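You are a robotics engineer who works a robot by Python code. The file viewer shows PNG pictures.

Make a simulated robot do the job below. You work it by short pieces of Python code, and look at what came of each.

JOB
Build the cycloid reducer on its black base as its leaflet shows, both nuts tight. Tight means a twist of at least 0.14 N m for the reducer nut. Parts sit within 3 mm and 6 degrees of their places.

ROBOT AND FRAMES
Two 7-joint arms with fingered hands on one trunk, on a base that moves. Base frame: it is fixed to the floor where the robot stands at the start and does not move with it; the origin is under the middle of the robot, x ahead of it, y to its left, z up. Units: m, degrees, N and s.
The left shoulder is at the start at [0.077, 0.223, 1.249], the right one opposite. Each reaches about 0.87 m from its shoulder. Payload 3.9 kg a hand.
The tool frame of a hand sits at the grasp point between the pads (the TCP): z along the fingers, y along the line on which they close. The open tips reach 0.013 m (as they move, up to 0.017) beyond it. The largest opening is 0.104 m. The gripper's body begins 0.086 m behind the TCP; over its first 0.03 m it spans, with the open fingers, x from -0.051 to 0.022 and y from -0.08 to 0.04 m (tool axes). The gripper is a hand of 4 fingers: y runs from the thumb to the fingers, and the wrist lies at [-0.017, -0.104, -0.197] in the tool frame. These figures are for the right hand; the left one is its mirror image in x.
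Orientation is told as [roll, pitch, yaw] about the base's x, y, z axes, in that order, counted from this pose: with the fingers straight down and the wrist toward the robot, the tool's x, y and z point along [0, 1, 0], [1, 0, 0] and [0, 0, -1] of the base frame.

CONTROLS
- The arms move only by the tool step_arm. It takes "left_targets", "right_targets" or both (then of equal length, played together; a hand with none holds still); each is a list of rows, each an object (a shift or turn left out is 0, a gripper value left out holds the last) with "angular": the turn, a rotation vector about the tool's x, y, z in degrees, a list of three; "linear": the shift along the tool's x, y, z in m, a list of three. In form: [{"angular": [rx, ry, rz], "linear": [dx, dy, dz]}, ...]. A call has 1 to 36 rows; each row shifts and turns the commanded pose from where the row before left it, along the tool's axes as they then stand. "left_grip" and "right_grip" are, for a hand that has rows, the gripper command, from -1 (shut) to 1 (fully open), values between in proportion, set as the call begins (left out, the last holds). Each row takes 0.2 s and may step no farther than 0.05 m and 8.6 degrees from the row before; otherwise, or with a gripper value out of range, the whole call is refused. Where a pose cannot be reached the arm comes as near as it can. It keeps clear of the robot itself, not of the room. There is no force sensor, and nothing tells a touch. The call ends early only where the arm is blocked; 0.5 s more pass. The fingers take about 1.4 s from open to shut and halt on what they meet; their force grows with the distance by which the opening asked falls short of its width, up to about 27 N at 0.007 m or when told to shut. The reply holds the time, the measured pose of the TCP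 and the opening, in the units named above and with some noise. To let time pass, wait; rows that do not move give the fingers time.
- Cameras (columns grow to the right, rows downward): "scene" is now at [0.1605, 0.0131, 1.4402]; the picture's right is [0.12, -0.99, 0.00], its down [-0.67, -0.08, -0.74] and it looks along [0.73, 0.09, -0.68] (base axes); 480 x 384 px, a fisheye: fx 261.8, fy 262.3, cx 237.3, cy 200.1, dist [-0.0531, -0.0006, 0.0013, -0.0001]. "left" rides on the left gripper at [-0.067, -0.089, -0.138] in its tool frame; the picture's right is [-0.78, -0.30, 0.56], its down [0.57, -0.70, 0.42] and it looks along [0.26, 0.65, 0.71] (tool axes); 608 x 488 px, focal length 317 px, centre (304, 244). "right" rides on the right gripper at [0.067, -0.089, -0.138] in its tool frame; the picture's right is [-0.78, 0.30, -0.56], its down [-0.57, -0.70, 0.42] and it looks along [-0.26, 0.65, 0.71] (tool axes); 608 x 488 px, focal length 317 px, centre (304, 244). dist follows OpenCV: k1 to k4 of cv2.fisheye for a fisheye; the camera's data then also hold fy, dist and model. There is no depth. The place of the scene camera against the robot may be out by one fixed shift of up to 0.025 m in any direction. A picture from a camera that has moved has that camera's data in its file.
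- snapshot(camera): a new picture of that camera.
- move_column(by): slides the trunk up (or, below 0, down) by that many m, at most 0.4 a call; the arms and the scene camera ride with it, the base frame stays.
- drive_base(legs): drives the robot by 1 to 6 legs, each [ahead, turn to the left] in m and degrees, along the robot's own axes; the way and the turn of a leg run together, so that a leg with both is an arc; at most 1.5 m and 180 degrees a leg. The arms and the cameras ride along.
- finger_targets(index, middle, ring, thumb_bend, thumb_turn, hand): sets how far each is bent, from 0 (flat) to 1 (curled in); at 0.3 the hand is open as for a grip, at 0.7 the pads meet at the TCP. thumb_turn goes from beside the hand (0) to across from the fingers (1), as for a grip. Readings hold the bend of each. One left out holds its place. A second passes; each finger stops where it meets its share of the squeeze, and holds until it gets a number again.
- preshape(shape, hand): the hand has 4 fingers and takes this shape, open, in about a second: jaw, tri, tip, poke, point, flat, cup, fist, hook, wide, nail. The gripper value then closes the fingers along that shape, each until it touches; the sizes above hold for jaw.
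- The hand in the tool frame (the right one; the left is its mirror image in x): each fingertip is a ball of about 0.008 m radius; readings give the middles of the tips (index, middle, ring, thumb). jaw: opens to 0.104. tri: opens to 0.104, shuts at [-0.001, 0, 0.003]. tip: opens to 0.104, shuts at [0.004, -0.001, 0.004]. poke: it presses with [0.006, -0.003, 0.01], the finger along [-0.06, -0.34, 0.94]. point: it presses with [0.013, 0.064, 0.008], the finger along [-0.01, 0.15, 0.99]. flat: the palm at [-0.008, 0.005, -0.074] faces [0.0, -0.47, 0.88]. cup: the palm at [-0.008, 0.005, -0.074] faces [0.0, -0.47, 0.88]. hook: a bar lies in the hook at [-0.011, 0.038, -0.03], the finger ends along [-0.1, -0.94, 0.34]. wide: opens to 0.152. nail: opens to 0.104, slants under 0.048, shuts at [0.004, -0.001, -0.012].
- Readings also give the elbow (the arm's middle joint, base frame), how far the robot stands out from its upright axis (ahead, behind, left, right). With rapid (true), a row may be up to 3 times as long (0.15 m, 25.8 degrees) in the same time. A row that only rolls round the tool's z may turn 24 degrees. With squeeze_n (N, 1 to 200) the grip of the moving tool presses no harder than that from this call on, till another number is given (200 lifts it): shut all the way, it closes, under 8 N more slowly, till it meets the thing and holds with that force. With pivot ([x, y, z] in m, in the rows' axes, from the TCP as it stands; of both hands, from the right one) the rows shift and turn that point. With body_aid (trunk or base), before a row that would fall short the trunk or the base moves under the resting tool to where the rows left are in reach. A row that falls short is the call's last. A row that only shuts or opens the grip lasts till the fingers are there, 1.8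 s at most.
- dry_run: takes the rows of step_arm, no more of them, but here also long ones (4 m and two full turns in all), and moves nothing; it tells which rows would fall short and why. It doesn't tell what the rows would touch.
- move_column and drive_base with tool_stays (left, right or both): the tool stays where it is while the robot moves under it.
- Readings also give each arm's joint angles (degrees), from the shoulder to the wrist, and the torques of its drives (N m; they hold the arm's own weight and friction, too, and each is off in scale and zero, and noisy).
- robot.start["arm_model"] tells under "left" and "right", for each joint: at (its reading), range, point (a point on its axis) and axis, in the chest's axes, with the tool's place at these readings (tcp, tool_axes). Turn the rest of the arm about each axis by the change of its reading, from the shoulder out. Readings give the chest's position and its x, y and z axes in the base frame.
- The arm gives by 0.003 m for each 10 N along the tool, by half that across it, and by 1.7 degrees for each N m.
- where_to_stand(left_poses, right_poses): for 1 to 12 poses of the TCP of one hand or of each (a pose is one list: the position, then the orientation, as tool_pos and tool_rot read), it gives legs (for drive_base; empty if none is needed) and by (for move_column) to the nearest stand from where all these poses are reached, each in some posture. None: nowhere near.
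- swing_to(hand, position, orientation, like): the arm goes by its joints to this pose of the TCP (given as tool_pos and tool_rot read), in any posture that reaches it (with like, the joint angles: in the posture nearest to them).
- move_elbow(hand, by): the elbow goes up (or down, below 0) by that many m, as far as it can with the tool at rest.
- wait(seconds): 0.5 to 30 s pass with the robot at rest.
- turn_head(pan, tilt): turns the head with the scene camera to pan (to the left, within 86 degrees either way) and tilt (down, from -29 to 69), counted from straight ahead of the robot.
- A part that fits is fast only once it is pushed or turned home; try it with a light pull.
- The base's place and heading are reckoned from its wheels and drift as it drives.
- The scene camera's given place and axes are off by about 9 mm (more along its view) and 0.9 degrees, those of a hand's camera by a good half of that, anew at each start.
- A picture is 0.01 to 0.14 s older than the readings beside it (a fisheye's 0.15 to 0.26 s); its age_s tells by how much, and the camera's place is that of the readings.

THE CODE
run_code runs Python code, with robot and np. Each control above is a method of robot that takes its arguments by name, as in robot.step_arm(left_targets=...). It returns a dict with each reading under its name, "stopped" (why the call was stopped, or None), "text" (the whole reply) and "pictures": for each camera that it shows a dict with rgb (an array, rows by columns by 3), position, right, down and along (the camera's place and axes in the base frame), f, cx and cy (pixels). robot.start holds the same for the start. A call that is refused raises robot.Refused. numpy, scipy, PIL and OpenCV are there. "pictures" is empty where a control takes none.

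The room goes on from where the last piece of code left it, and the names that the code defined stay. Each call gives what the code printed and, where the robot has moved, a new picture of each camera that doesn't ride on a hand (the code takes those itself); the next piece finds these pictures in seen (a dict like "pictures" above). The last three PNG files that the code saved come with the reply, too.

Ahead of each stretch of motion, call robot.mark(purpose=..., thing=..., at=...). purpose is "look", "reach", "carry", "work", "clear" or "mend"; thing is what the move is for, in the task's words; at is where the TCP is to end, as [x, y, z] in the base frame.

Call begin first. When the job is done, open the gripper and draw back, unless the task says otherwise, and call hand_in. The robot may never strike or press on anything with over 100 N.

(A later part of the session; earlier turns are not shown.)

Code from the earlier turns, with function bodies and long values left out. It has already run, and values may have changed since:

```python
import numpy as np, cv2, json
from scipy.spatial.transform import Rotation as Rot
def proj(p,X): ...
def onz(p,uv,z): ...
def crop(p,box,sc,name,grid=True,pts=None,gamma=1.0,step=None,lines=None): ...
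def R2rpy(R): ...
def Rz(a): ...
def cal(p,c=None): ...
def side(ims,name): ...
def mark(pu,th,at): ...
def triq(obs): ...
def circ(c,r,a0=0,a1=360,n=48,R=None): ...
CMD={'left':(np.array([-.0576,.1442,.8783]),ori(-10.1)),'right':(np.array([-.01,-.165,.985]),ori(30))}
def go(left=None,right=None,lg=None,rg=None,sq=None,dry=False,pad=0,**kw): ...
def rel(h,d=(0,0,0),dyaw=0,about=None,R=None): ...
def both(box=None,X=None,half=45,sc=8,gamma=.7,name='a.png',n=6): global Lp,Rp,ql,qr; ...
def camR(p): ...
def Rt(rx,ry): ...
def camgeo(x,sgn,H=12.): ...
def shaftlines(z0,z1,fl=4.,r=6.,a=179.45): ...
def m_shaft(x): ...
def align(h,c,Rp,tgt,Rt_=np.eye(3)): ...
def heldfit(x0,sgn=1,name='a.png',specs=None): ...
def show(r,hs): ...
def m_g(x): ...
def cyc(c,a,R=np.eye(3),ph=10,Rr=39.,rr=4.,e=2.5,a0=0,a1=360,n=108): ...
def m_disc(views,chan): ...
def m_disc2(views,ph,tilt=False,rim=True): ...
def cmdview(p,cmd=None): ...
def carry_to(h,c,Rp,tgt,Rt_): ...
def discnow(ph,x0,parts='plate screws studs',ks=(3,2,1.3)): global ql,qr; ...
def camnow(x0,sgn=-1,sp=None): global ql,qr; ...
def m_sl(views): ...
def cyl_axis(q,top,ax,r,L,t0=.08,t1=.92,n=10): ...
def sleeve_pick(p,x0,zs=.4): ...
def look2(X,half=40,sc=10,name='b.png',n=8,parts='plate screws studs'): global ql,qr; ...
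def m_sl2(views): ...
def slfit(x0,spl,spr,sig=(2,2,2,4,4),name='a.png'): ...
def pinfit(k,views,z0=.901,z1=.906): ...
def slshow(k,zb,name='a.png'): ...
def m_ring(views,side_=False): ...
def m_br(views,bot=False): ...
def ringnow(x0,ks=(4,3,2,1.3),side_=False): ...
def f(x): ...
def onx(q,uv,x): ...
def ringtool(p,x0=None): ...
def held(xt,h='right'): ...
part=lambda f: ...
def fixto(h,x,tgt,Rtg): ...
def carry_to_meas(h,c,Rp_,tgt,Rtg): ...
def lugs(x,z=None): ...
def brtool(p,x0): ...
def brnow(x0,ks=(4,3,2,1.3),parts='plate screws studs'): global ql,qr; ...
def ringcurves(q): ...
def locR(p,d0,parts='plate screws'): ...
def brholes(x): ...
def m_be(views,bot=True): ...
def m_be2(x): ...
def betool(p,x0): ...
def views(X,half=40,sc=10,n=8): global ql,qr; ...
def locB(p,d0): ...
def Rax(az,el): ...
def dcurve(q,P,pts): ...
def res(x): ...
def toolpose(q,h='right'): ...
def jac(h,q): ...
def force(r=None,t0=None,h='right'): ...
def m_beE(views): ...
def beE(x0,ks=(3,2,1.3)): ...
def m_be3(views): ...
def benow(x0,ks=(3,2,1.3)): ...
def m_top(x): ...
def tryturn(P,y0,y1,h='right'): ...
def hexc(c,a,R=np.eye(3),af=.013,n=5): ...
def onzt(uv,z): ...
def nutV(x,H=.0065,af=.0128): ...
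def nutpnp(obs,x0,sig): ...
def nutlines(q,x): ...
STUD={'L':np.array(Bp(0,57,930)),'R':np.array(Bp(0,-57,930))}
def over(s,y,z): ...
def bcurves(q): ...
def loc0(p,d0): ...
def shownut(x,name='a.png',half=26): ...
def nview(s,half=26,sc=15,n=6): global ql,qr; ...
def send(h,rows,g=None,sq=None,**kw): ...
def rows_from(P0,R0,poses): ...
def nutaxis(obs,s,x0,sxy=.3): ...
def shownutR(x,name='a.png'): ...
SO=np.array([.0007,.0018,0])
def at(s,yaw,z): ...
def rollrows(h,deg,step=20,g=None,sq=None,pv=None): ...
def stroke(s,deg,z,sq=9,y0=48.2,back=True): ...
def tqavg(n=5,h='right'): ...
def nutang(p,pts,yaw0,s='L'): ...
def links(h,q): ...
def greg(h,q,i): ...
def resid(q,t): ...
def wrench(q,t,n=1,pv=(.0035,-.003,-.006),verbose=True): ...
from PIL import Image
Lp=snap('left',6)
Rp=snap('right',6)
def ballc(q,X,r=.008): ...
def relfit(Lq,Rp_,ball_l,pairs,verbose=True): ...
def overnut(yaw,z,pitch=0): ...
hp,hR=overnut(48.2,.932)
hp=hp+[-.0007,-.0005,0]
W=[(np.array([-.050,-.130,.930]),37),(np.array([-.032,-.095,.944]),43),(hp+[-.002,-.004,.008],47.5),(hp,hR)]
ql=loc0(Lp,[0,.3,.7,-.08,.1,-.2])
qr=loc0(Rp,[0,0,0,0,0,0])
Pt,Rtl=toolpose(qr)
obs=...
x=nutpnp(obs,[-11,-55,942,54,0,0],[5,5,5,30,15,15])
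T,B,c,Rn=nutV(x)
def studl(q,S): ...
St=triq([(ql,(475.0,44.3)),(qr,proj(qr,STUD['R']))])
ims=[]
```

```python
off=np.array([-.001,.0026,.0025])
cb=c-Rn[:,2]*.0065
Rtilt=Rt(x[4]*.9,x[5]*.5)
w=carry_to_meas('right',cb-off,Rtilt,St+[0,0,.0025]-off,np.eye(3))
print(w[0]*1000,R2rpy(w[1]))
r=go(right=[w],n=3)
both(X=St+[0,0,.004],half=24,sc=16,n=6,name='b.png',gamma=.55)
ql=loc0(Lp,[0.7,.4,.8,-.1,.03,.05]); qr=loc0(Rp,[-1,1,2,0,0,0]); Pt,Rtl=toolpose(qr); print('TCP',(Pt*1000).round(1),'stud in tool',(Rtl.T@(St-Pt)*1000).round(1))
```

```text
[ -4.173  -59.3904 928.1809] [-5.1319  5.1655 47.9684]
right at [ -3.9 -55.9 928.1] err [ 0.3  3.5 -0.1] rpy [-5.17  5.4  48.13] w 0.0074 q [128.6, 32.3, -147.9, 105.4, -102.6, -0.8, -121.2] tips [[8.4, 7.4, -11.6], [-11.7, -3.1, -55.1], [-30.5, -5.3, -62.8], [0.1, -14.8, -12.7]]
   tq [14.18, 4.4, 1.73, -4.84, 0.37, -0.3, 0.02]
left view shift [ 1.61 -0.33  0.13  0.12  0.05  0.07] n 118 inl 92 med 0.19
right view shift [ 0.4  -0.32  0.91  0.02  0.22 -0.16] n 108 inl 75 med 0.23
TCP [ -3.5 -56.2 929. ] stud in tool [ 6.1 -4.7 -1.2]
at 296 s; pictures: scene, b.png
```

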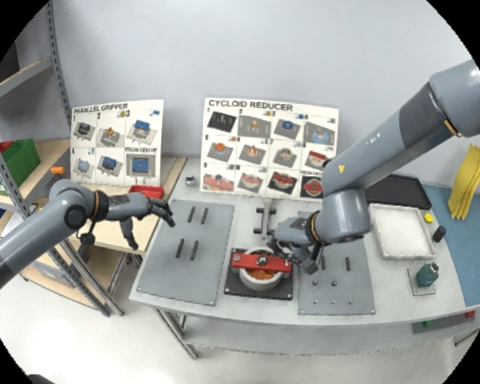

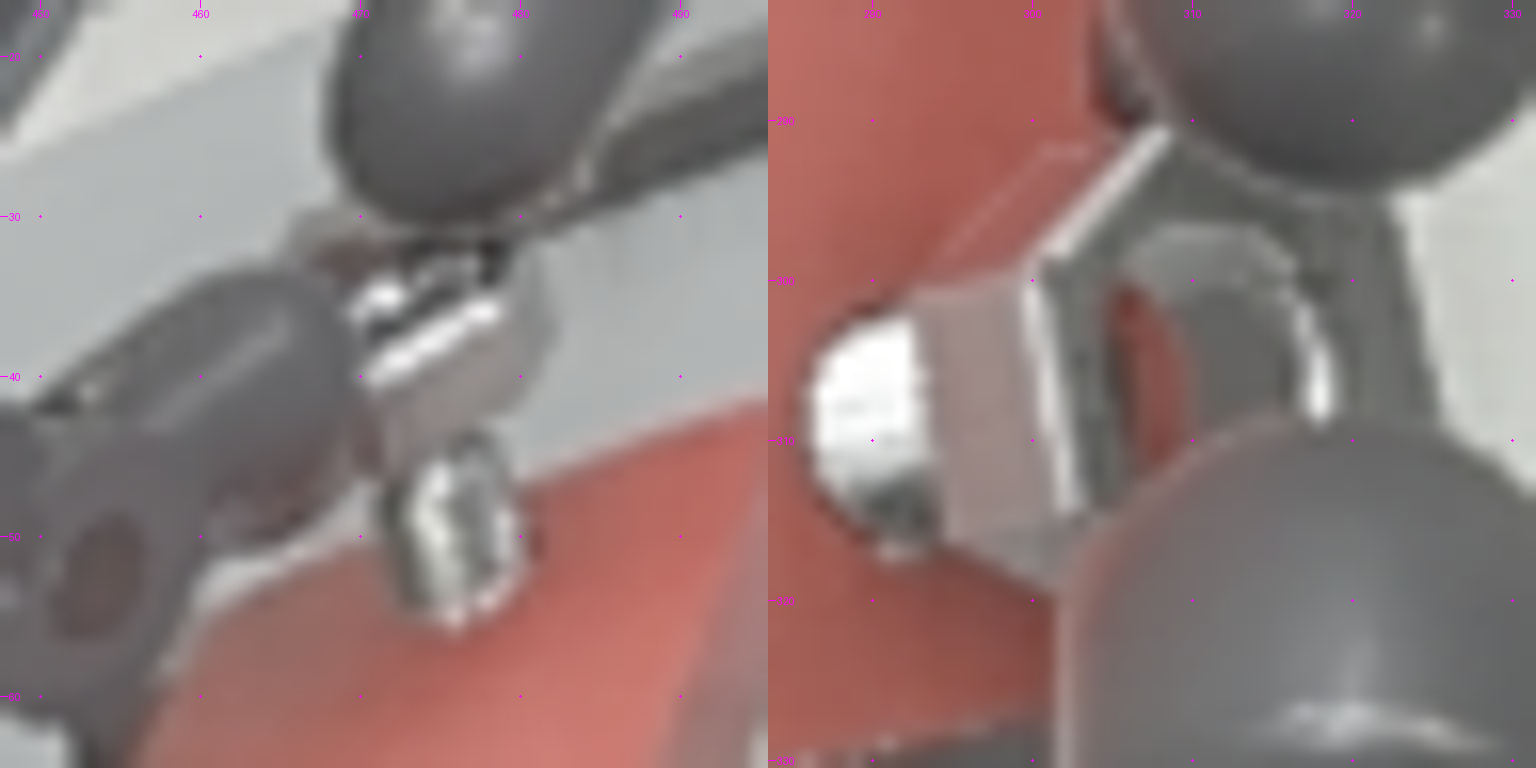

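```python
obs=[(qr,'t',0,(308.6,290.3)),(qr,'t',1,(299.6,299.4)),(qr,'t',2,(302.6,314.5)),(qr,'b',0,(301,291.8)),(qr,'b',1,(292.1,301.2)),(qr,'b',2,(294.6,316.3)),(qr,'c',0,(311.5,304.4)),
(ql,'t',0,(470.2,40)),(ql,'t',1,(479.3,35)),(ql,'b',0,(472,46)),(ql,'b',1,(480.8,41))]
x=nutpnp(obs,[-11,-55,939,60,0,0],[5,5,5,30,15,15])
T,B,c,Rn=nutV(x); print('nut in tool',(Rtl.T@(c-Pt)*1000).round(1),'axis in tool',(Rtl.T@Rn[:,2]).round(3),'bottom',(c-Rn[:,2]*.0065)*1000)
def ov():
    ims=[]
    for q in(ql,qr):
        u=proj(q,St+[0,0,.002]).round().astype(int); ims.append(crop(q,(u[0]-22,u[1]-22,u[0]+22,u[1]+22),18,None,gamma=.5,lines=studl(q,St)+nutlines(q,x)[:1]+nutlines(q,x)[2:]))
    side(ims,'a.png')
ov()
```

```text
[-11.6 -55.2 938.8  59.7   1.4  -0.4] sd [0.2 0.1 0.2 1.1 1.2 1.3] res [-0.3 -0.1  0.1 -0.1  0.  -0.  -0.2  0.4  0.1 -0.1  0.3 -0.5 -0.3  0.4  0.4 -0.4 -0.5 -0.3  0.2  0.1 -0.5  0.4]
nut in tool [ 5.8 -5.5 -9.9] axis in tool [-0.097 -0.12  -0.988] bottom [-11.5211 -55.0037 932.337 ]
at 296 s; pictures: a.png
```

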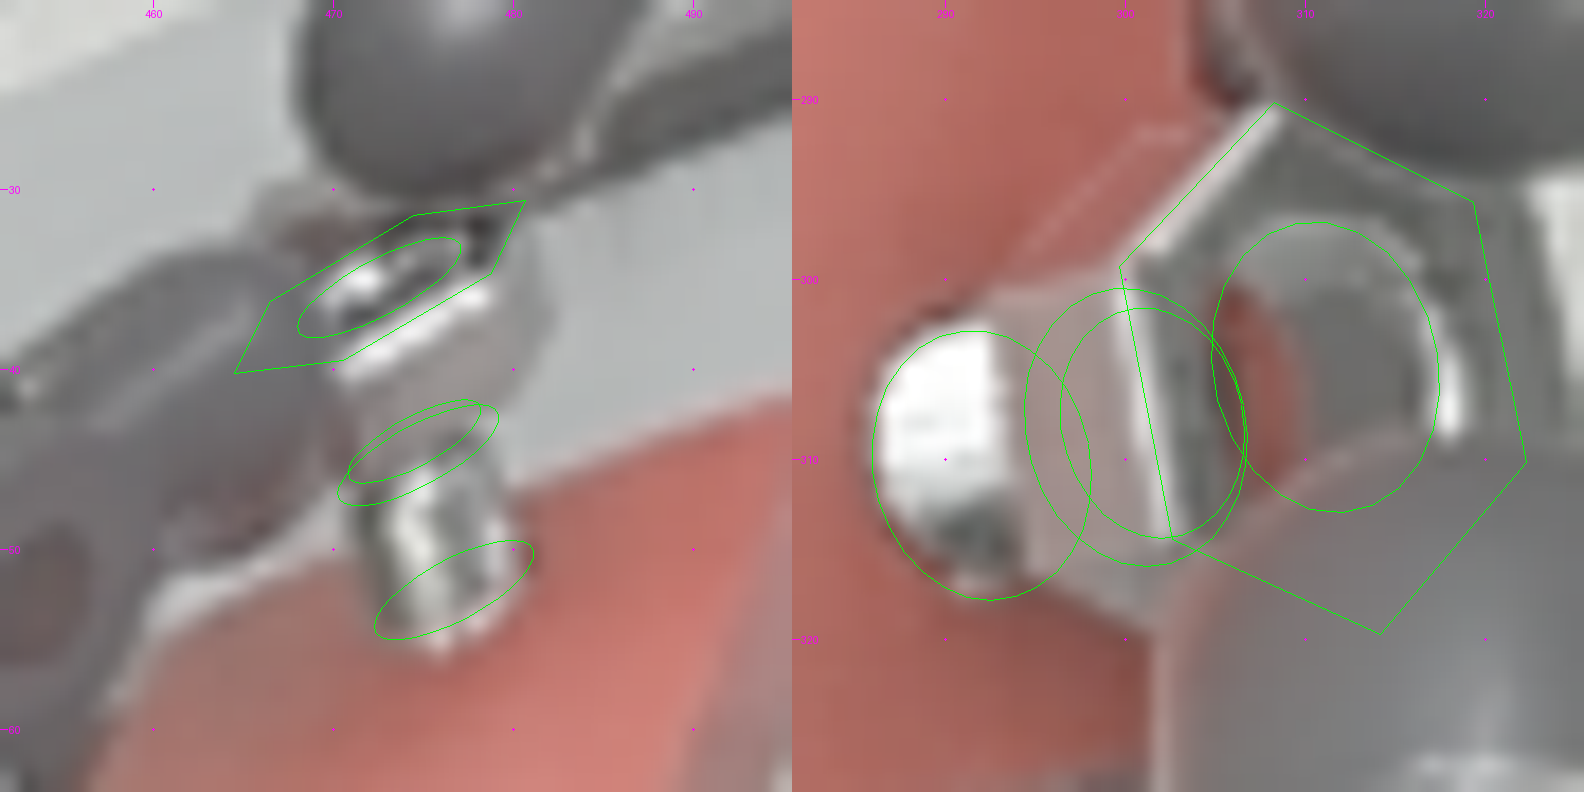

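```python
W=[rel('right',(.4,-.5,-1.5)),rel('right',(.4,-.5,-5.2))]
r=go(right=W,v=.0018)
both(X=St+[0,0,.002],half=24,sc=16,n=6,name='b.png',gamma=.55)
ql=loc0(Lp,[1,.2,.5,0,.03,.05]); qr=loc0(Rp,[0,0,1,0,0,0]); Pt,Rtl=toolpose(qr); print('TCP',(Pt*1000).round(1),'stud in tool',(Rtl.T@(St-Pt)*1000).round(1))
```

```text
right at [ -3.2 -57.5 924. ] err [0.6 2.4 1.1] rpy [-5.06  5.42 48.11] w 0.0074 q [127.4, 32.6, -147.3, 104.8, -102.8, -0.2, -121.6] tips [[8.4, 7.4, -11.6], [-11.7, -3.1, -55.1], [-30.5, -5.3, -62.8], [0.1, -14.8, -12.7]]
   tq [13.68, 3.99, 1.48, -4.93, 0.31, -0.23, -0.1]
left view shift [ 0.56 -0.94  0.56  0.05  0.01  0.01] n 120 inl 93 med 0.17
right view shift [ 0.85  0.6   0.4  -0.05  0.07  0.01] n 102 inl 71 med 0.26
TCP [ -2.3 -56.9 924.5] stud in tool [ 7.2 -5.5 -5.8]
at 297 s; pictures: scene, b.png
```

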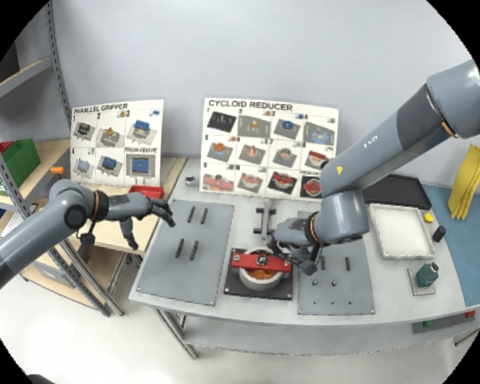

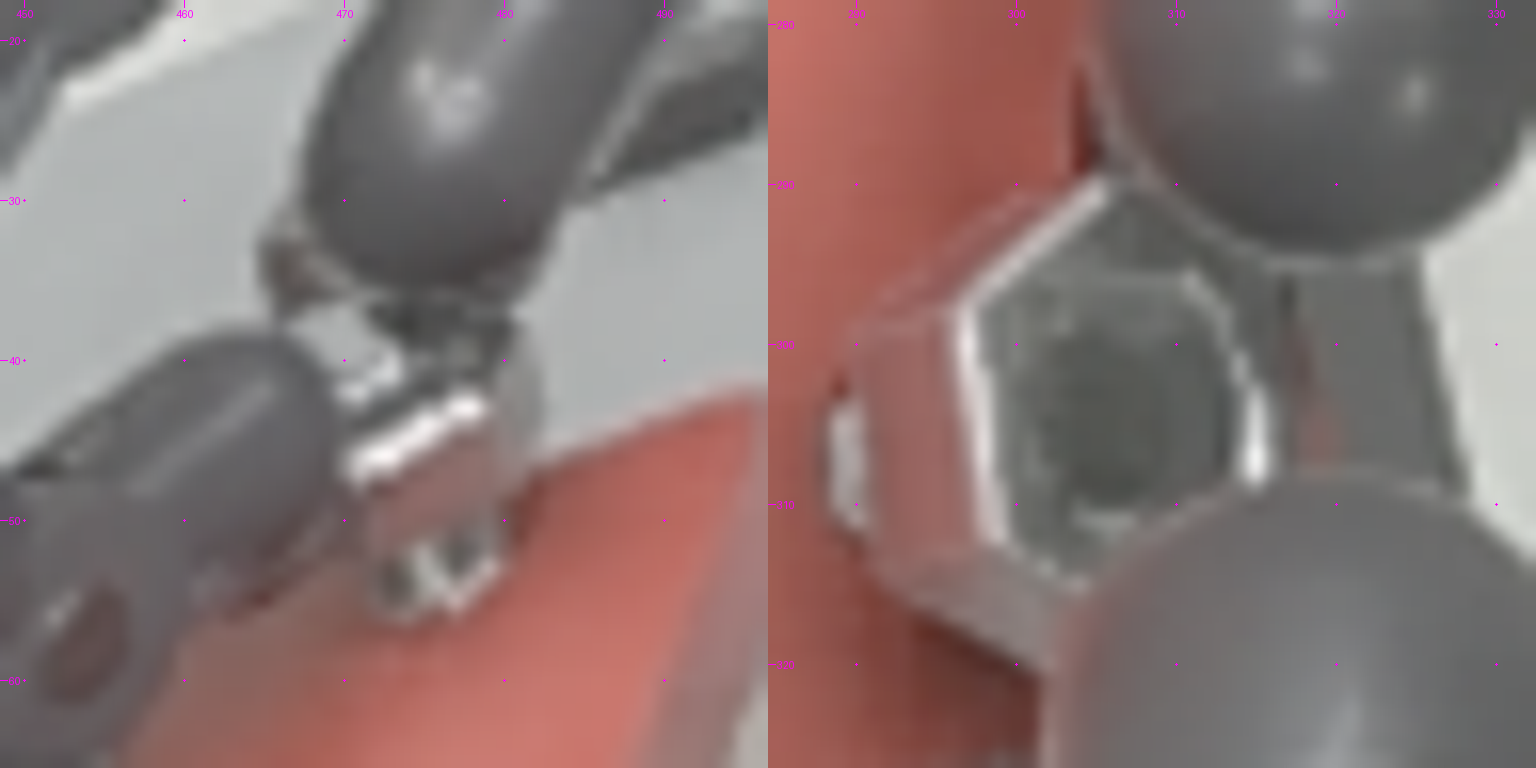

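```python
obs=[(qr,'t',0,(306,289.3)),(qr,'t',1,(296.4,297.8)),(qr,'t',2,(298.3,312.4)),(qr,'b',0,(299.5,291)),(qr,'b',1,(289.5,299.3)),(qr,'b',2,(291.4,314.5)),(qr,'c',0,(307.7,303.8)),
(ql,'t',0,(470.2,46.8)),(ql,'t',1,(478.8,41.8)),(ql,'b',0,(471.8,52.5)),(ql,'b',1,(480,47.8))]
x=nutpnp(obs,[-11,-55,934,60,0,0],[5,5,5,30,15,15])
T,B,c,Rn=nutV(x); print('nut in tool',(Rtl.T@(c-Pt)*1000).round(1),'axis in tool',(Rtl.T@Rn[:,2]).round(3),'bottom',(c-Rn[:,2]*.0065)*1000)
ov()
```

```text
[-11.1 -55.1 933.1  55.1   0.8  -3.2] sd [0.2 0.1 0.2 1.  1.2 1.3] res [ 0.1 -0.   0.1 -0.4  0.2  0.2 -0.3  0.4  0.2 -0.   0.1 -0.5  0.4  0.2  0.5 -0.6  0.3  0.2  0.2  0.2  0.3  0.7]
nut in tool [ 7.1 -5.4 -8.8] axis in tool [-0.055 -0.143 -0.988] bottom [-10.7804 -55.0187 926.5884]
at 297 s; pictures: a.png
```

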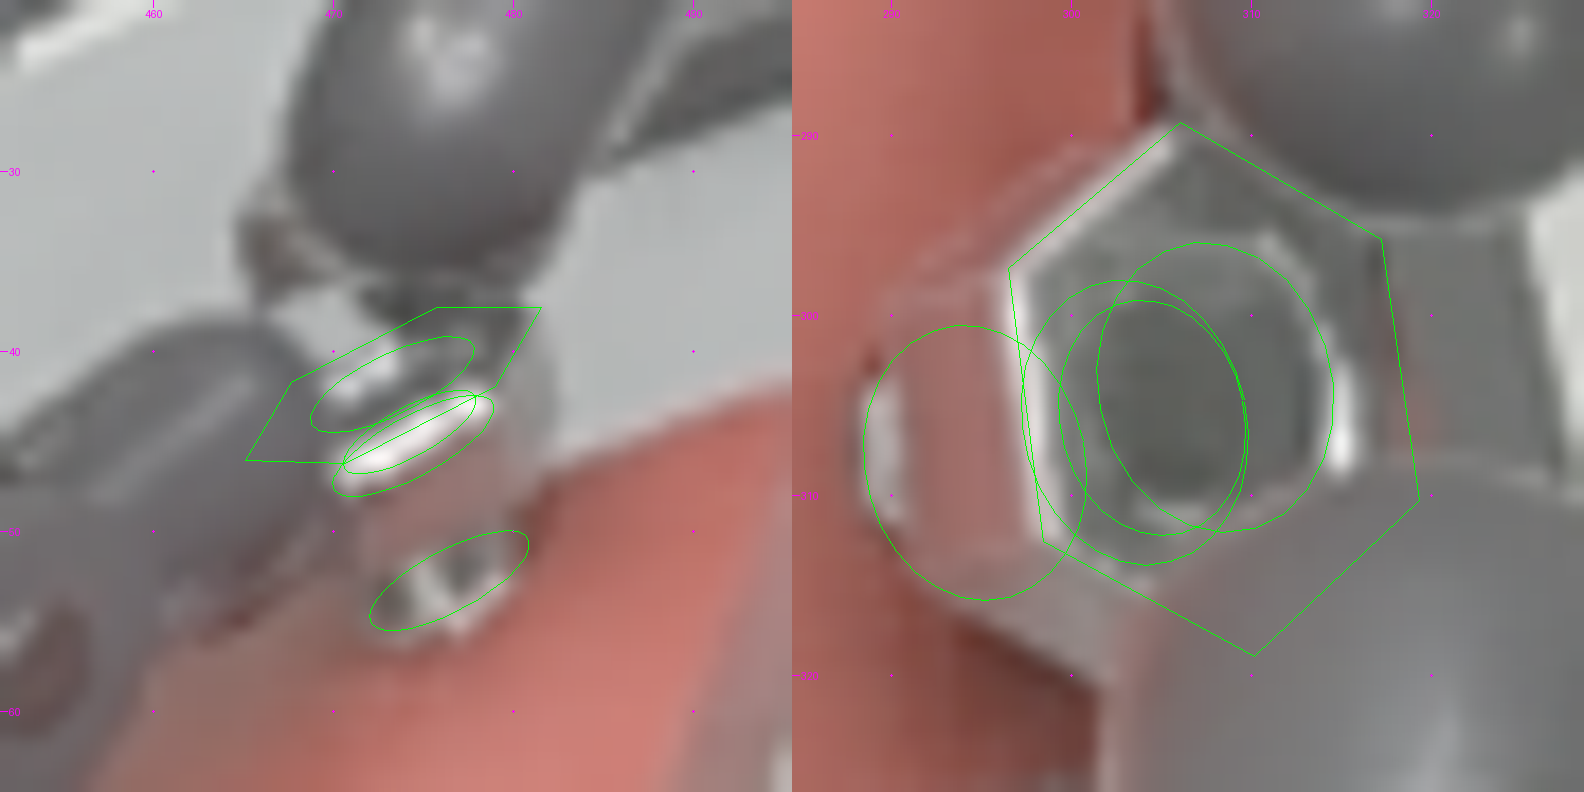

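```python
P0,R0=CMD['right']; y0=48.2
Pa,Ra=at('R',y0,.9225); ax=STUD['R']-SO
poses=[]; N=11
for i in range(1,N+1):
    f=i/N; a=-80*(i-.5*(i==1))/N; D=Rz(a); b=min(1,f*1.25)
    Pb=P0+(Pa-P0)*b; Rb=Rot.from_rotvec(Rot.from_matrix(Ra@R0.T).as_rotvec()*b).as_matrix()@R0
    poses.append((ax+D@(Pb-ax),D@Rb))
rows=rows_from(P0,R0,poses); print([round(np.linalg.norm(w['angular']),1) for w in rows])
poses=[]
for i in range(1,N+1):
    f=i/N; a=-80*f; D=Rz(a); b=min(1,f*1.25)
    Pb=P0+(Pa-P0)*b; Rb=Rot.from_rotvec(Rot.from_matrix(Ra@R0.T).as_rotvec()*b).as_matrix()@R0
    poses.append((ax+D@(Pb-ax),D@Rb))
rows=rows_from(P0,R0,poses)
mark('work','reducer nut',at('R',y0-300,.9225)[0])
r=send('right',rows,g=-1,sq=7)
print(CMD['right'][0]*1000,at('R',y0-80,.9225)[0]*1000,R2rpy(CMD['right'][1]))
both(X=St+[0,0,.002],half=24,sc=16,n=4,name='b.png',gamma=.55)
```

```text
[np.float64(3.7), np.float64(10.9), np.float64(7.3), np.float64(7.3), np.float64(7.3), np.float64(7.3), np.float64(7.3), np.float64(7.3), np.float64(7.3), np.float64(7.3), np.float64(7.3)]
right at [-10.1 -59.5 923.4] err [1.4 1.7 0.9] rpy [  0.15  -0.03 -31.51] w 0.0059 q [106.9, 38.1, -115.0, 106.3, -112.6, 70.1, -51.0] tips [[8.2, 8.8, -10.5], [-11.0, -2.0, -56.6], [-30.3, -4.8, -63.8], [-1.0, -13.6, -12.8]]
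   tq [13.37, 1.99, 6.27, -2.93, 0.53, -0.5, -0.04]
[-11.5405 -61.2563 922.5   ] [-11.5405 -61.2563 922.5   ] [ -0.    0.  -31.8]
at 299 s; pictures: scene, b.png
```

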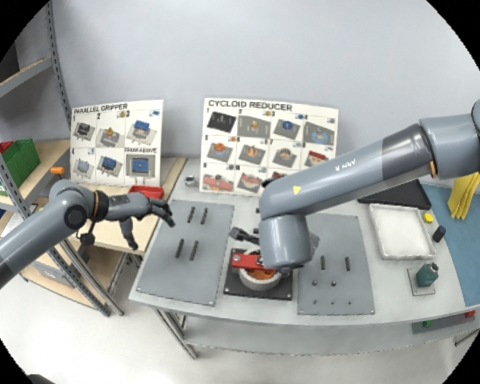

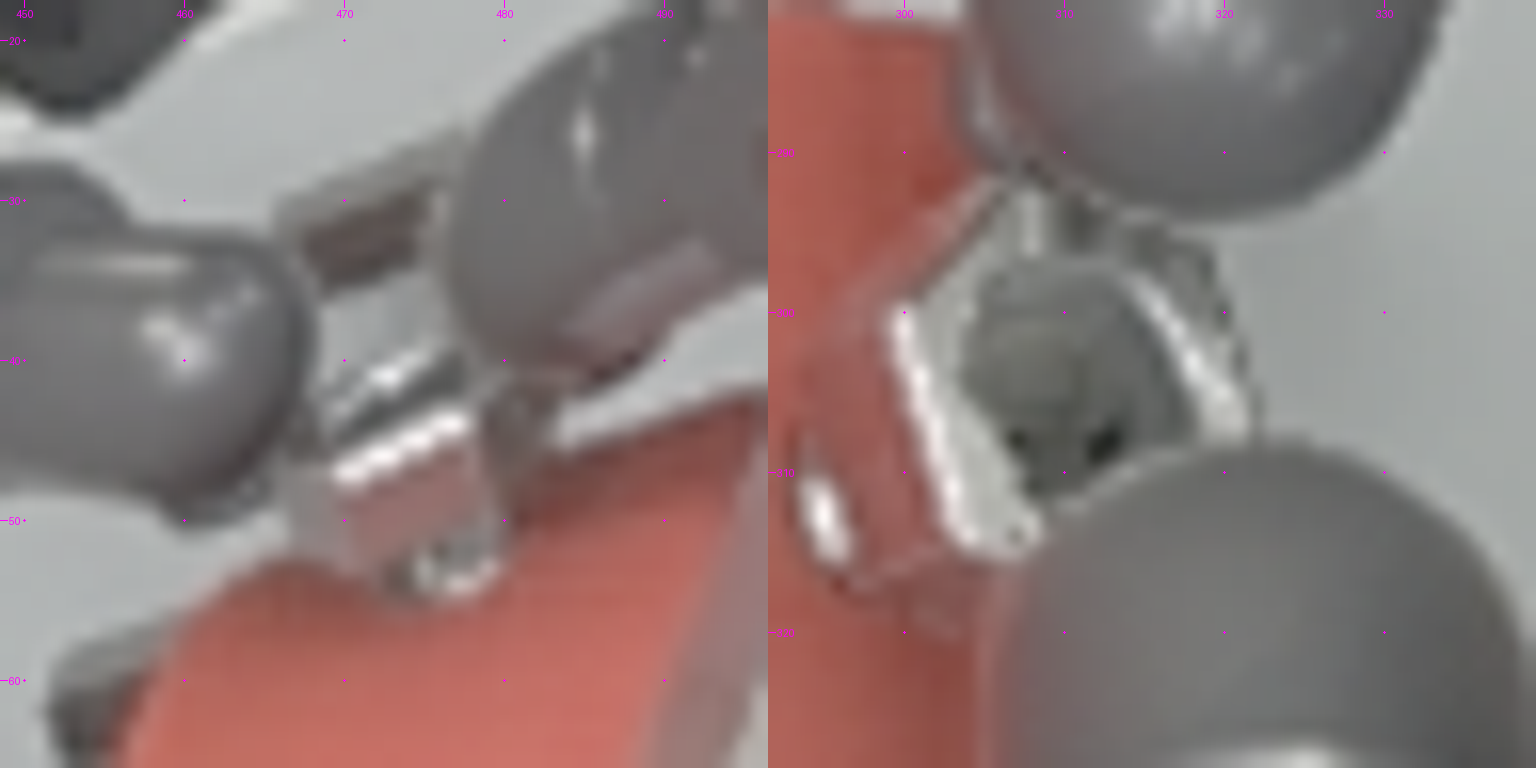

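```python
ql=loc0(Lp,[1,.2,.5,0,.03,.05]); qr=loc0(Rp,[0,0,1,0,0,0]); Pt,Rtl=toolpose(qr); print('TCP',(Pt*1000).round(1),'cmd',CMD['right'][0]*1000,'stud in tool',(Rtl.T@(St-Pt)*1000).round(1))
obs=[(qr,'t',0,(306.8,291)),(qr,'t',1,(299.3,299.5)),(qr,'t',2,(303.3,314.6)),(qr,'t',5,(318.8,295.8)),(qr,'b',1,(293.3,302)),(qr,'b',2,(297,317.3)),(qr,'c',0,(311,304.6))]
x=nutaxis(obs,'R',[932.5,-20,0,0]); 
T,B,c,Rn=nutV(x); print('nut in tool',(Rtl.T@(c-Pt)*1000).round(1)); ov()
```

```text
left view shift [ 0.64 -0.75  0.62  0.05  0.06 -0.  ] n 118 inl 94 med 0.17
right view shift [-0.58 -2.    0.48 -0.3   0.11  1.24] n 81 inl 68 med 0.16
TCP [ -9.4 -61.4 924.2] cmd [-11.5405 -61.2563 922.5   ] stud in tool [ 4.1 -4.6 -5.9]
[-10.4 -55.3 931.9 -17.9  -2.7  -3.1] sd [0.1 0.3 0.4 1.  1.6 1.5] res [ 0.6 -0.3 -0.   0.3 -0.  -0.2  0.3 -0.1 -0.6  0.9 -0.5 -0.3  0.4  0.2]
nut in tool [ 4.7 -4.  -7.8]
at 299 s; pictures: a.png
```

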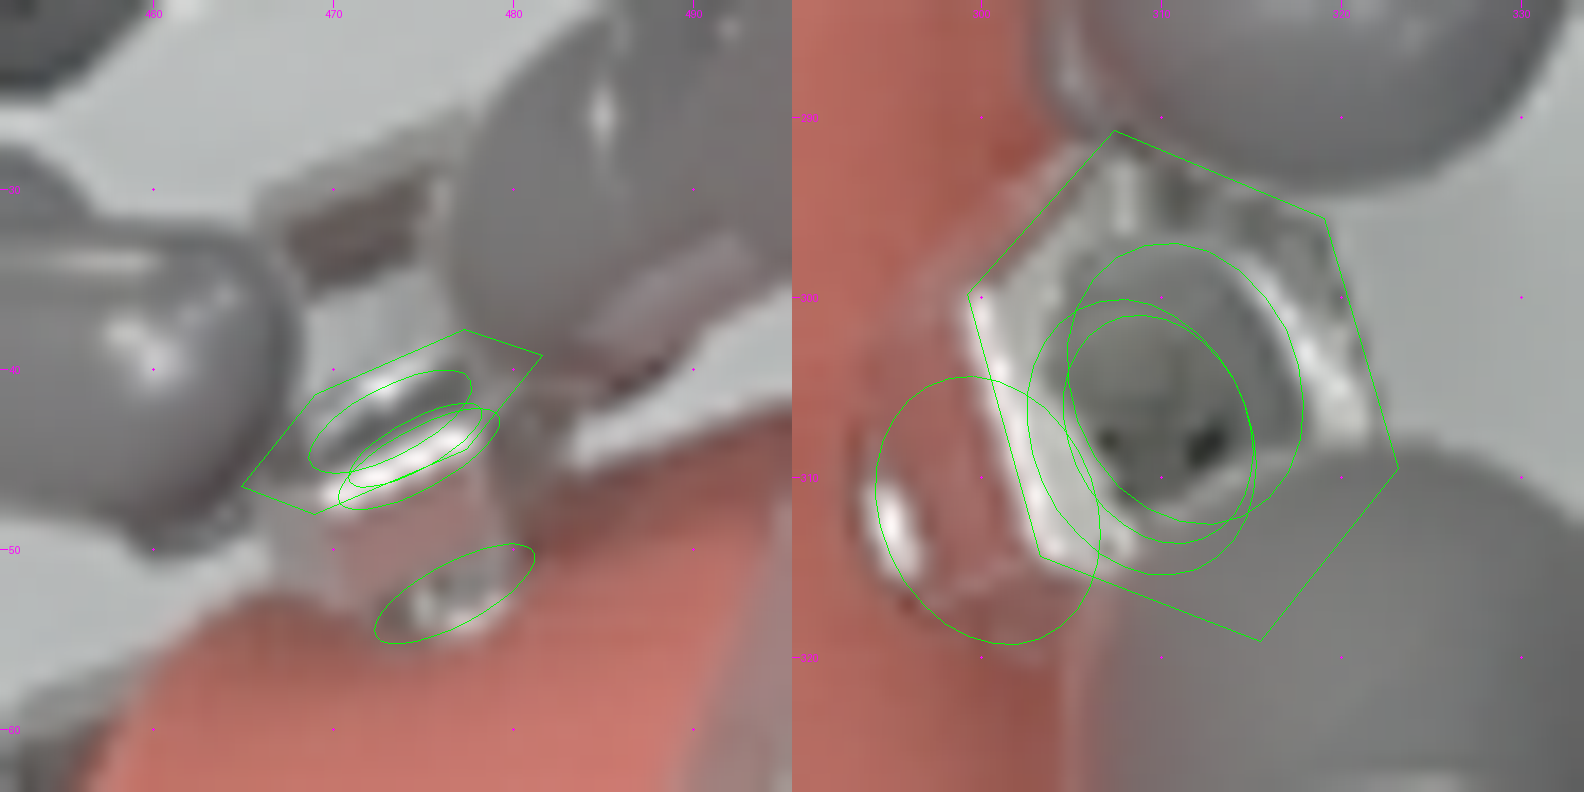

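```python
SO=np.array([.0013,.0013,0])
r=go(right=[at('R',-31.8,.9214)],n=1)
r=rollrows('right',220,step=23); print('bend',r['right_bend'])
both(X=St+[0,0,.002],half=24,sc=16,n=4,name='b.png',gamma=.55)
pe=Rp
```

```text
right at [-10.3 -59.6 923.3] err [1.9 1.2 1.9] rpy [  0.15  -0.04 -31.6 ] w 0.006 q [106.9, 38.1, -114.9, 106.3, -112.6, 70.2, -50.9] tips [[8.2, 8.8, -10.5], [-11.0, -2.0, -56.6], [-30.3, -4.8, -63.8], [-1.0, -13.6, -12.8]]
   tq [13.41, 2.68, 6.09, -1.71, 0.61, -0.58, -0.07]
right at [ -9.  -51.4 923.3] err [1.  2.2 1.9] rpy [  0.21   0.11 108.09] w 0.0057 q [77.3, 56.2, -98.0, 87.0, -43.3, 51.0, 92.4] tips [[8.3, 8.6, -12.3], [-11.0, -2.0, -56.6], [-30.3, -4.8, -63.8], [-0.3, -15.2, -12.5]]
   tq [14.39, 5.01, 5.44, -1.1, 0.86, 0.65, 0.04]
bend [0.75, 1.0, 1.0, 0.5, 1.0]
at 303 s; pictures: scene, b.png
```

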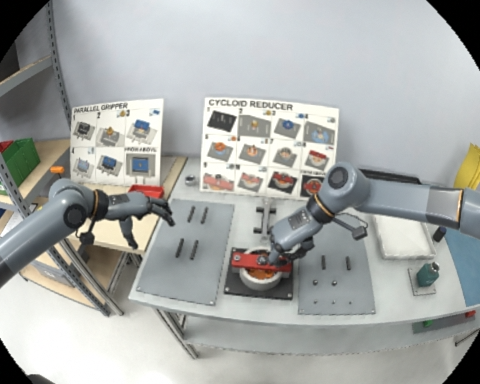

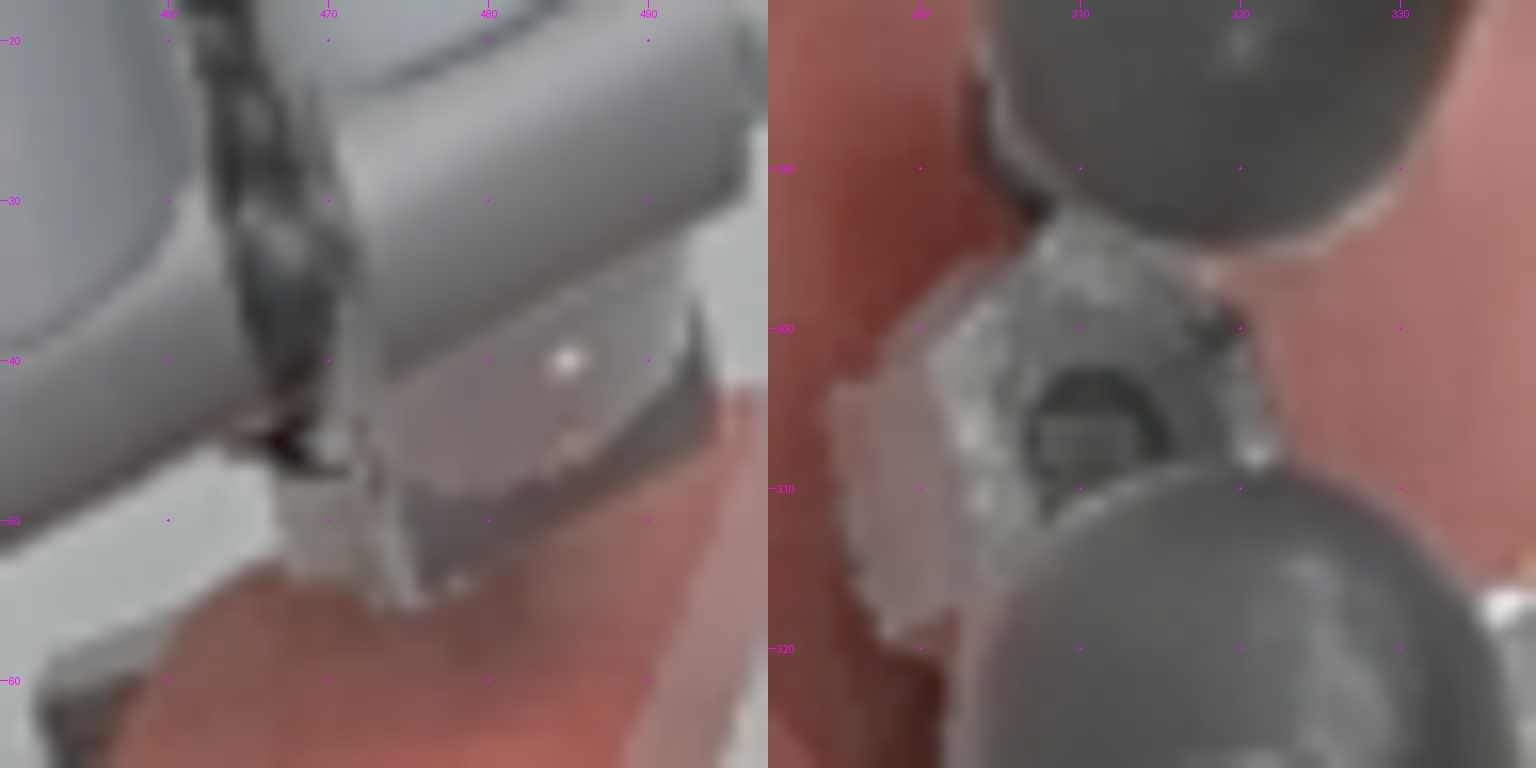

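```python
r=go(right=[rel('right')],rg=-.6,n=1,pad=1)
if r['right_width']>.016: r=rollrows('right',-300,step=23.5)
both(X=St+[0,0,.002],half=24,sc=16,n=6,name='b.png',gamma=.55)
ql=loc0(Lp,[.7,-.5,.6,0.05,.03,.0]); qr=loc0(Rp,[0,0,1,0,0,0]); Pt,Rtl=toolpose(qr); print('TCP',(Pt*1000).round(1),'cmd',CMD['right'][0]*1000,'stud in tool',(Rtl.T@(St-Pt)*1000).round(1))
```

```text
right at [ -9.4 -51.6 923. ] err [0.7 2.  1.6] rpy [  0.12   0.11 108.14] w 0.021 q [77.3, 56.2, -98.1, 87.0, -43.3, 50.9, 92.3] tips [[8.8, 17.2, -12.1], [-10.9, -3.9, -45.7], [-29.6, -6.7, -52.9], [-0.4, -20.0, -12.3]]
   tq [15.48, 4.15, 7.46, -1.41, 1.31, -0.02, -0.05]
right at [ -8.8 -55.4 921.1] err [-0.4  1.9 -0.3] rpy [-0.29  0.1  48.72] w 0.021 q [119.7, 44.5, -137.2, 108.9, -131.1, 5.0, -102.1] tips [[8.8, 17.2, -12.1], [-10.9, -3.9, -45.7], [-29.6, -6.7, -52.9], [-0.4, -20.0, -12.3]]
   tq [13.7, 2.19, 3.9, -4.3, 0.4, -0.21, 0.0]
left view shift [0.76 0.07 0.45 0.01 0.09 0.04] n 118 inl 93 med 0.18
right view shift [ 0.81  1.24  0.81 -0.   -0.04  0.18] n 80 inl 62 med 0.23
TCP [ -7.9 -54.1 921.9] cmd [ -8.4268 -57.2338 921.4   ] stud in tool [ 1.6 -3.3 -8.2]
at 307 s; pictures: scene, b.png
```

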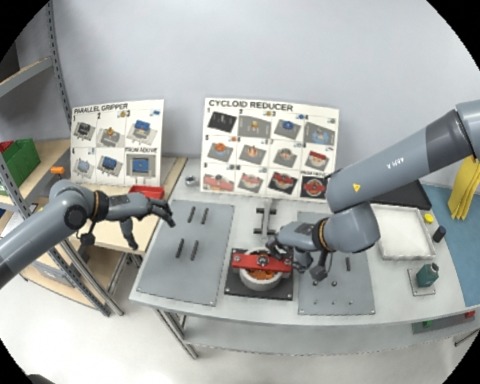

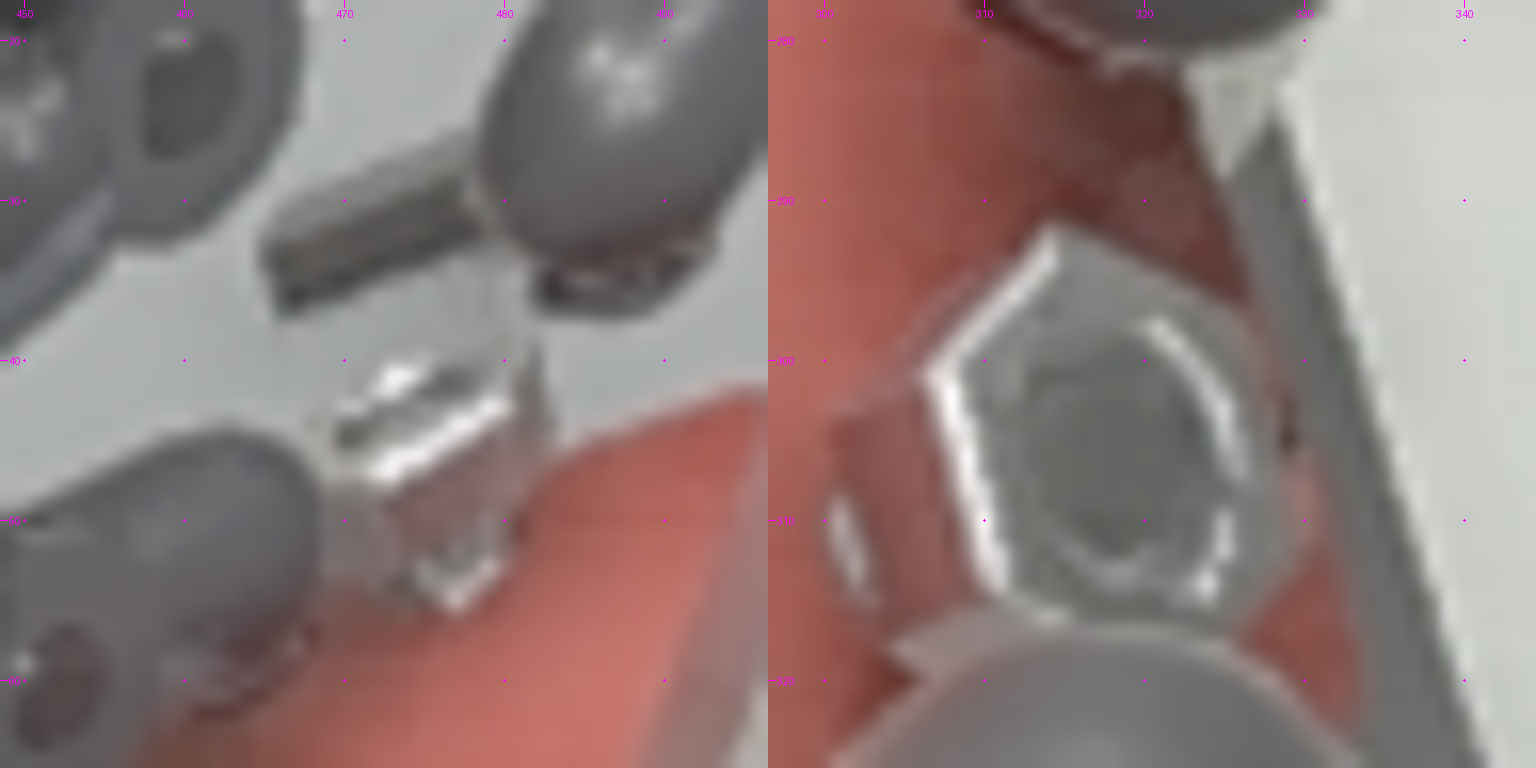

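```python
obs=[(qr,'t',0,(314.6,291.3)),(qr,'t',1,(306.5,300.3)),(qr,'t',2,(310.7,314.8)),(qr,'t',5,(326.3,297)),(qr,'t',4,(329.6,311.5)),(qr,'b',1,(300.2,303)),(qr,'b',2,(303.8,317.8)),
(ql,'t',0,(471.7,47.3)),(ql,'t',1,(480.3,42.3))]
x=nutpnp(obs,[-11.2,-55.5,932,60,0,0],[1,1,5,30,5,5])
T,B,c,Rn=nutV(x); print('nut in tool',(Rtl.T@(c-Pt)*1000).round(1)); ov()
```

```text
[-11.1 -55.4 931.4  58.8   1.6  -1.3] sd [0.2 0.1 0.2 0.9 1.4 1.3] res [ 0.3  0.3  0.4 -0.2 -0.1 -0.1 -0.1  0.1  0.4 -0.5 -0.4  0.4 -0.4 -0.2  0.4 -0.2 -0.1  0.3]
nut in tool [ 1.5 -3.1 -9.5]
at 307 s; pictures: a.png
```

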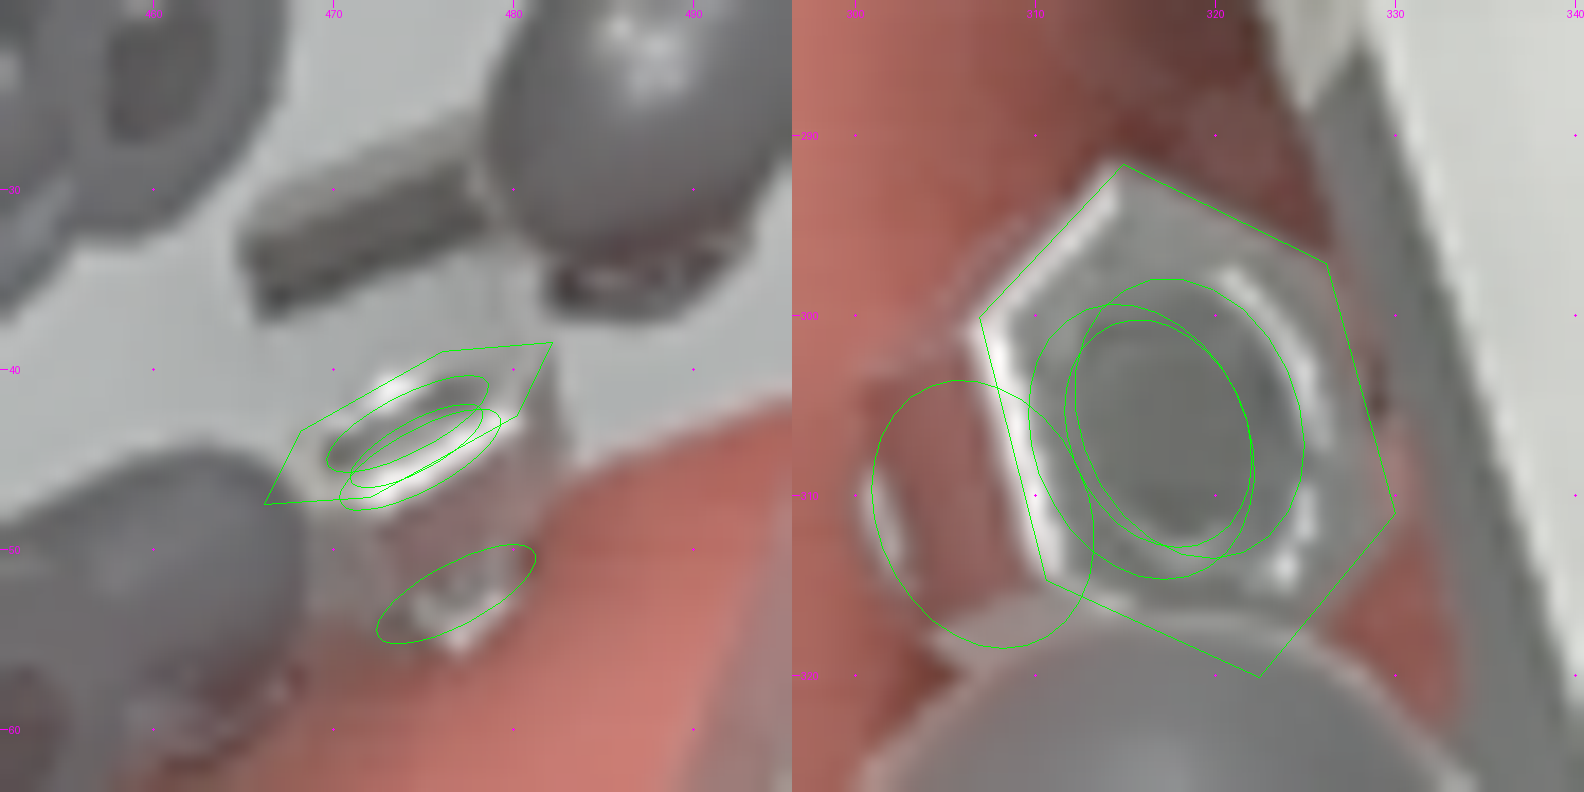

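```python
SO=np.array([.0009,.0019,0])
pes=[]
for z in(.9203,.9193):
    pes.append(stroke('R',300,z))
both(X=St+[0,0,0],half=24,sc=16,n=6,name='b.png',gamma=.55)
ql=loc0(Lp,[.7,-.2,.5,0.03,.05,.0]); qr=loc0(Rp,[.5,1,1,0,0,0.1]); Pt,Rtl=toolpose(qr); print('TCP',(Pt*1000).round(1),'cmd',CMD['right'][0]*1000,'stud in tool',(Rtl.T@(St-Pt)*1000).round(1))
side([crop(cal(p),(290,280,342,332),12,None,gamma=.6) for p in pes],'a.png')
```

```text
right at [ -5.9 -57.2 920.9] err [2.1 0.6 0.6] rpy [-0.26  0.2  48.36] w 0.0084 q [119.5, 44.5, -137.3, 108.6, -131.1, 4.9, -102.0] tips [[7.9, 9.7, -12.7], [-10.9, -3.9, -45.7], [-29.6, -6.7, -52.9], [-0.4, -14.0, -12.5]]
   tq [13.12, 2.68, 3.15, -3.9, 0.33, -0.24, -0.02]
right at [ -8.6 -50.9 920.9] err [1.1 3.3 0.6] rpy [  0.11  -0.18 108.23] w 0.0045 q [72.4, 56.0, -91.4, 86.2, -48.6, 53.5, 94.7] tips [[7.7, 7.8, -10.6], [-11.0, -2.5, -55.7], [-29.5, -4.4, -64.4], [-1.1, -15.2, -12.8]]
   tq [13.92, 5.94, 6.57, -0.71, 1.13, 0.5, -0.1]
bend [0.75, 1.0, 1.0, 0.5, 1.0]
right at [ -9.  -52.1 920. ] err [ 0.6  2.1 -0.3] rpy [ -0.06  -0.06 108.42] w 0.0218 q [72.4, 56.0, -91.4, 86.2, -48.7, 53.5, 94.5] tips [[9.2, 17.4, -11.2], [-10.9, -3.1, -46.5], [-30.2, -7.4, -54.1], [-0.1, -19.6, -12.6]]
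   tq [15.76, 4.67, 7.39, -0.91, 1.19, -0.07, -0.02]
right at [ -8.3 -55.8 920.5] err [-0.3  2.1  0.2] rpy [-0.04 -0.23 48.41] w 0.0217 q [118.4, 46.0, -136.7, 108.4, -125.8, 4.8, -108.9] tips [[9.2, 17.4, -11.2], [-10.9, -3.1, -46.5], [-30.2, -7.4, -54.1], [-0.1, -19.6, -12.6]]
   tq [13.51, 3.45, 4.13, -4.43, 0.5, -0.28, 0.01]
time 9.700000000000045
right at [ -7.6 -56.6 920.2] err [0.4 1.3 0.9] rpy [ 0.04 -0.15 48.15] w 0.0086 q [118.2, 46.0, -136.6, 108.2, -125.8, 4.8, -108.8] tips [[7.6, 10.1, -11.6], [-10.9, -3.5, -46.8], [-29.5, -7.0, -55.0], [1.5, -14.2, -13.8]]
   tq [12.98, 2.29, 3.51, -3.82, 0.35, -0.17, -0.07]
right at [ -8.2 -52.2 919.8] err [1.4 2.  0.5] rpy [  0.54   0.02 108.17] w 0.0067 q [67.7, 54.8, -85.1, 84.7, -54.0, 56.4, 97.2] tips [[8.4, 8.4, -11.8], [-11.0, -1.5, -57.2], [-29.3, -5.1, -64.4], [0.0, -15.0, -12.6]]
   tq [14.06, 4.48, 6.21, -0.49, 0.93, 0.08, -0.09]
bend [0.75, 1.0, 1.0, 0.5, 1.0]
right at [ -7.9 -53.2 920.5] err [1.7 1.  1.2] rpy [  0.18  -0.03 108.35] w 0.0216 q [67.6, 54.9, -85.1, 84.8, -54.1, 56.3, 96.7] tips [[8.9, 17.3, -11.8], [-11.9, -2.8, -46.2], [-29.7, -7.1, -54.0], [0.7, -19.1, -13.5]]
   tq [15.41, 4.73, 7.51, -0.32, 1.43, -0.12, -0.06]
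right at [ -7.3 -54.8 918.8] err [ 0.7  3.  -0.5] rpy [-0.12  0.02 48.51] w 0.0216 q [117.9, 46.2, -137.2, 107.3, -119.0, 4.0, -116.4] tips [[8.9, 17.3, -11.8], [-11.9, -2.8, -46.2], [-29.7, -7.1, -54.0], [1.7, -18.9, -12.9]]
   tq [13.82, 2.44, 4.55, -4.04, 0.41, -0.4, 0.0]
time 10.0
left view shift [ 0.62 -0.51  0.54 -0.02  0.03  0.02] n 118 inl 92 med 0.19
right view shift [ 0.68  0.74  1.85  0.03 -0.08 -0.03] n 99 inl 71 med 0.24
TCP [ -6.7 -54.1 920.6] cmd [ -8.0268 -57.8338 919.3   ] stud in tool [ 2.5 -4.1 -9.5]
at 327 s; pictures: scene, b.png, a.png
```

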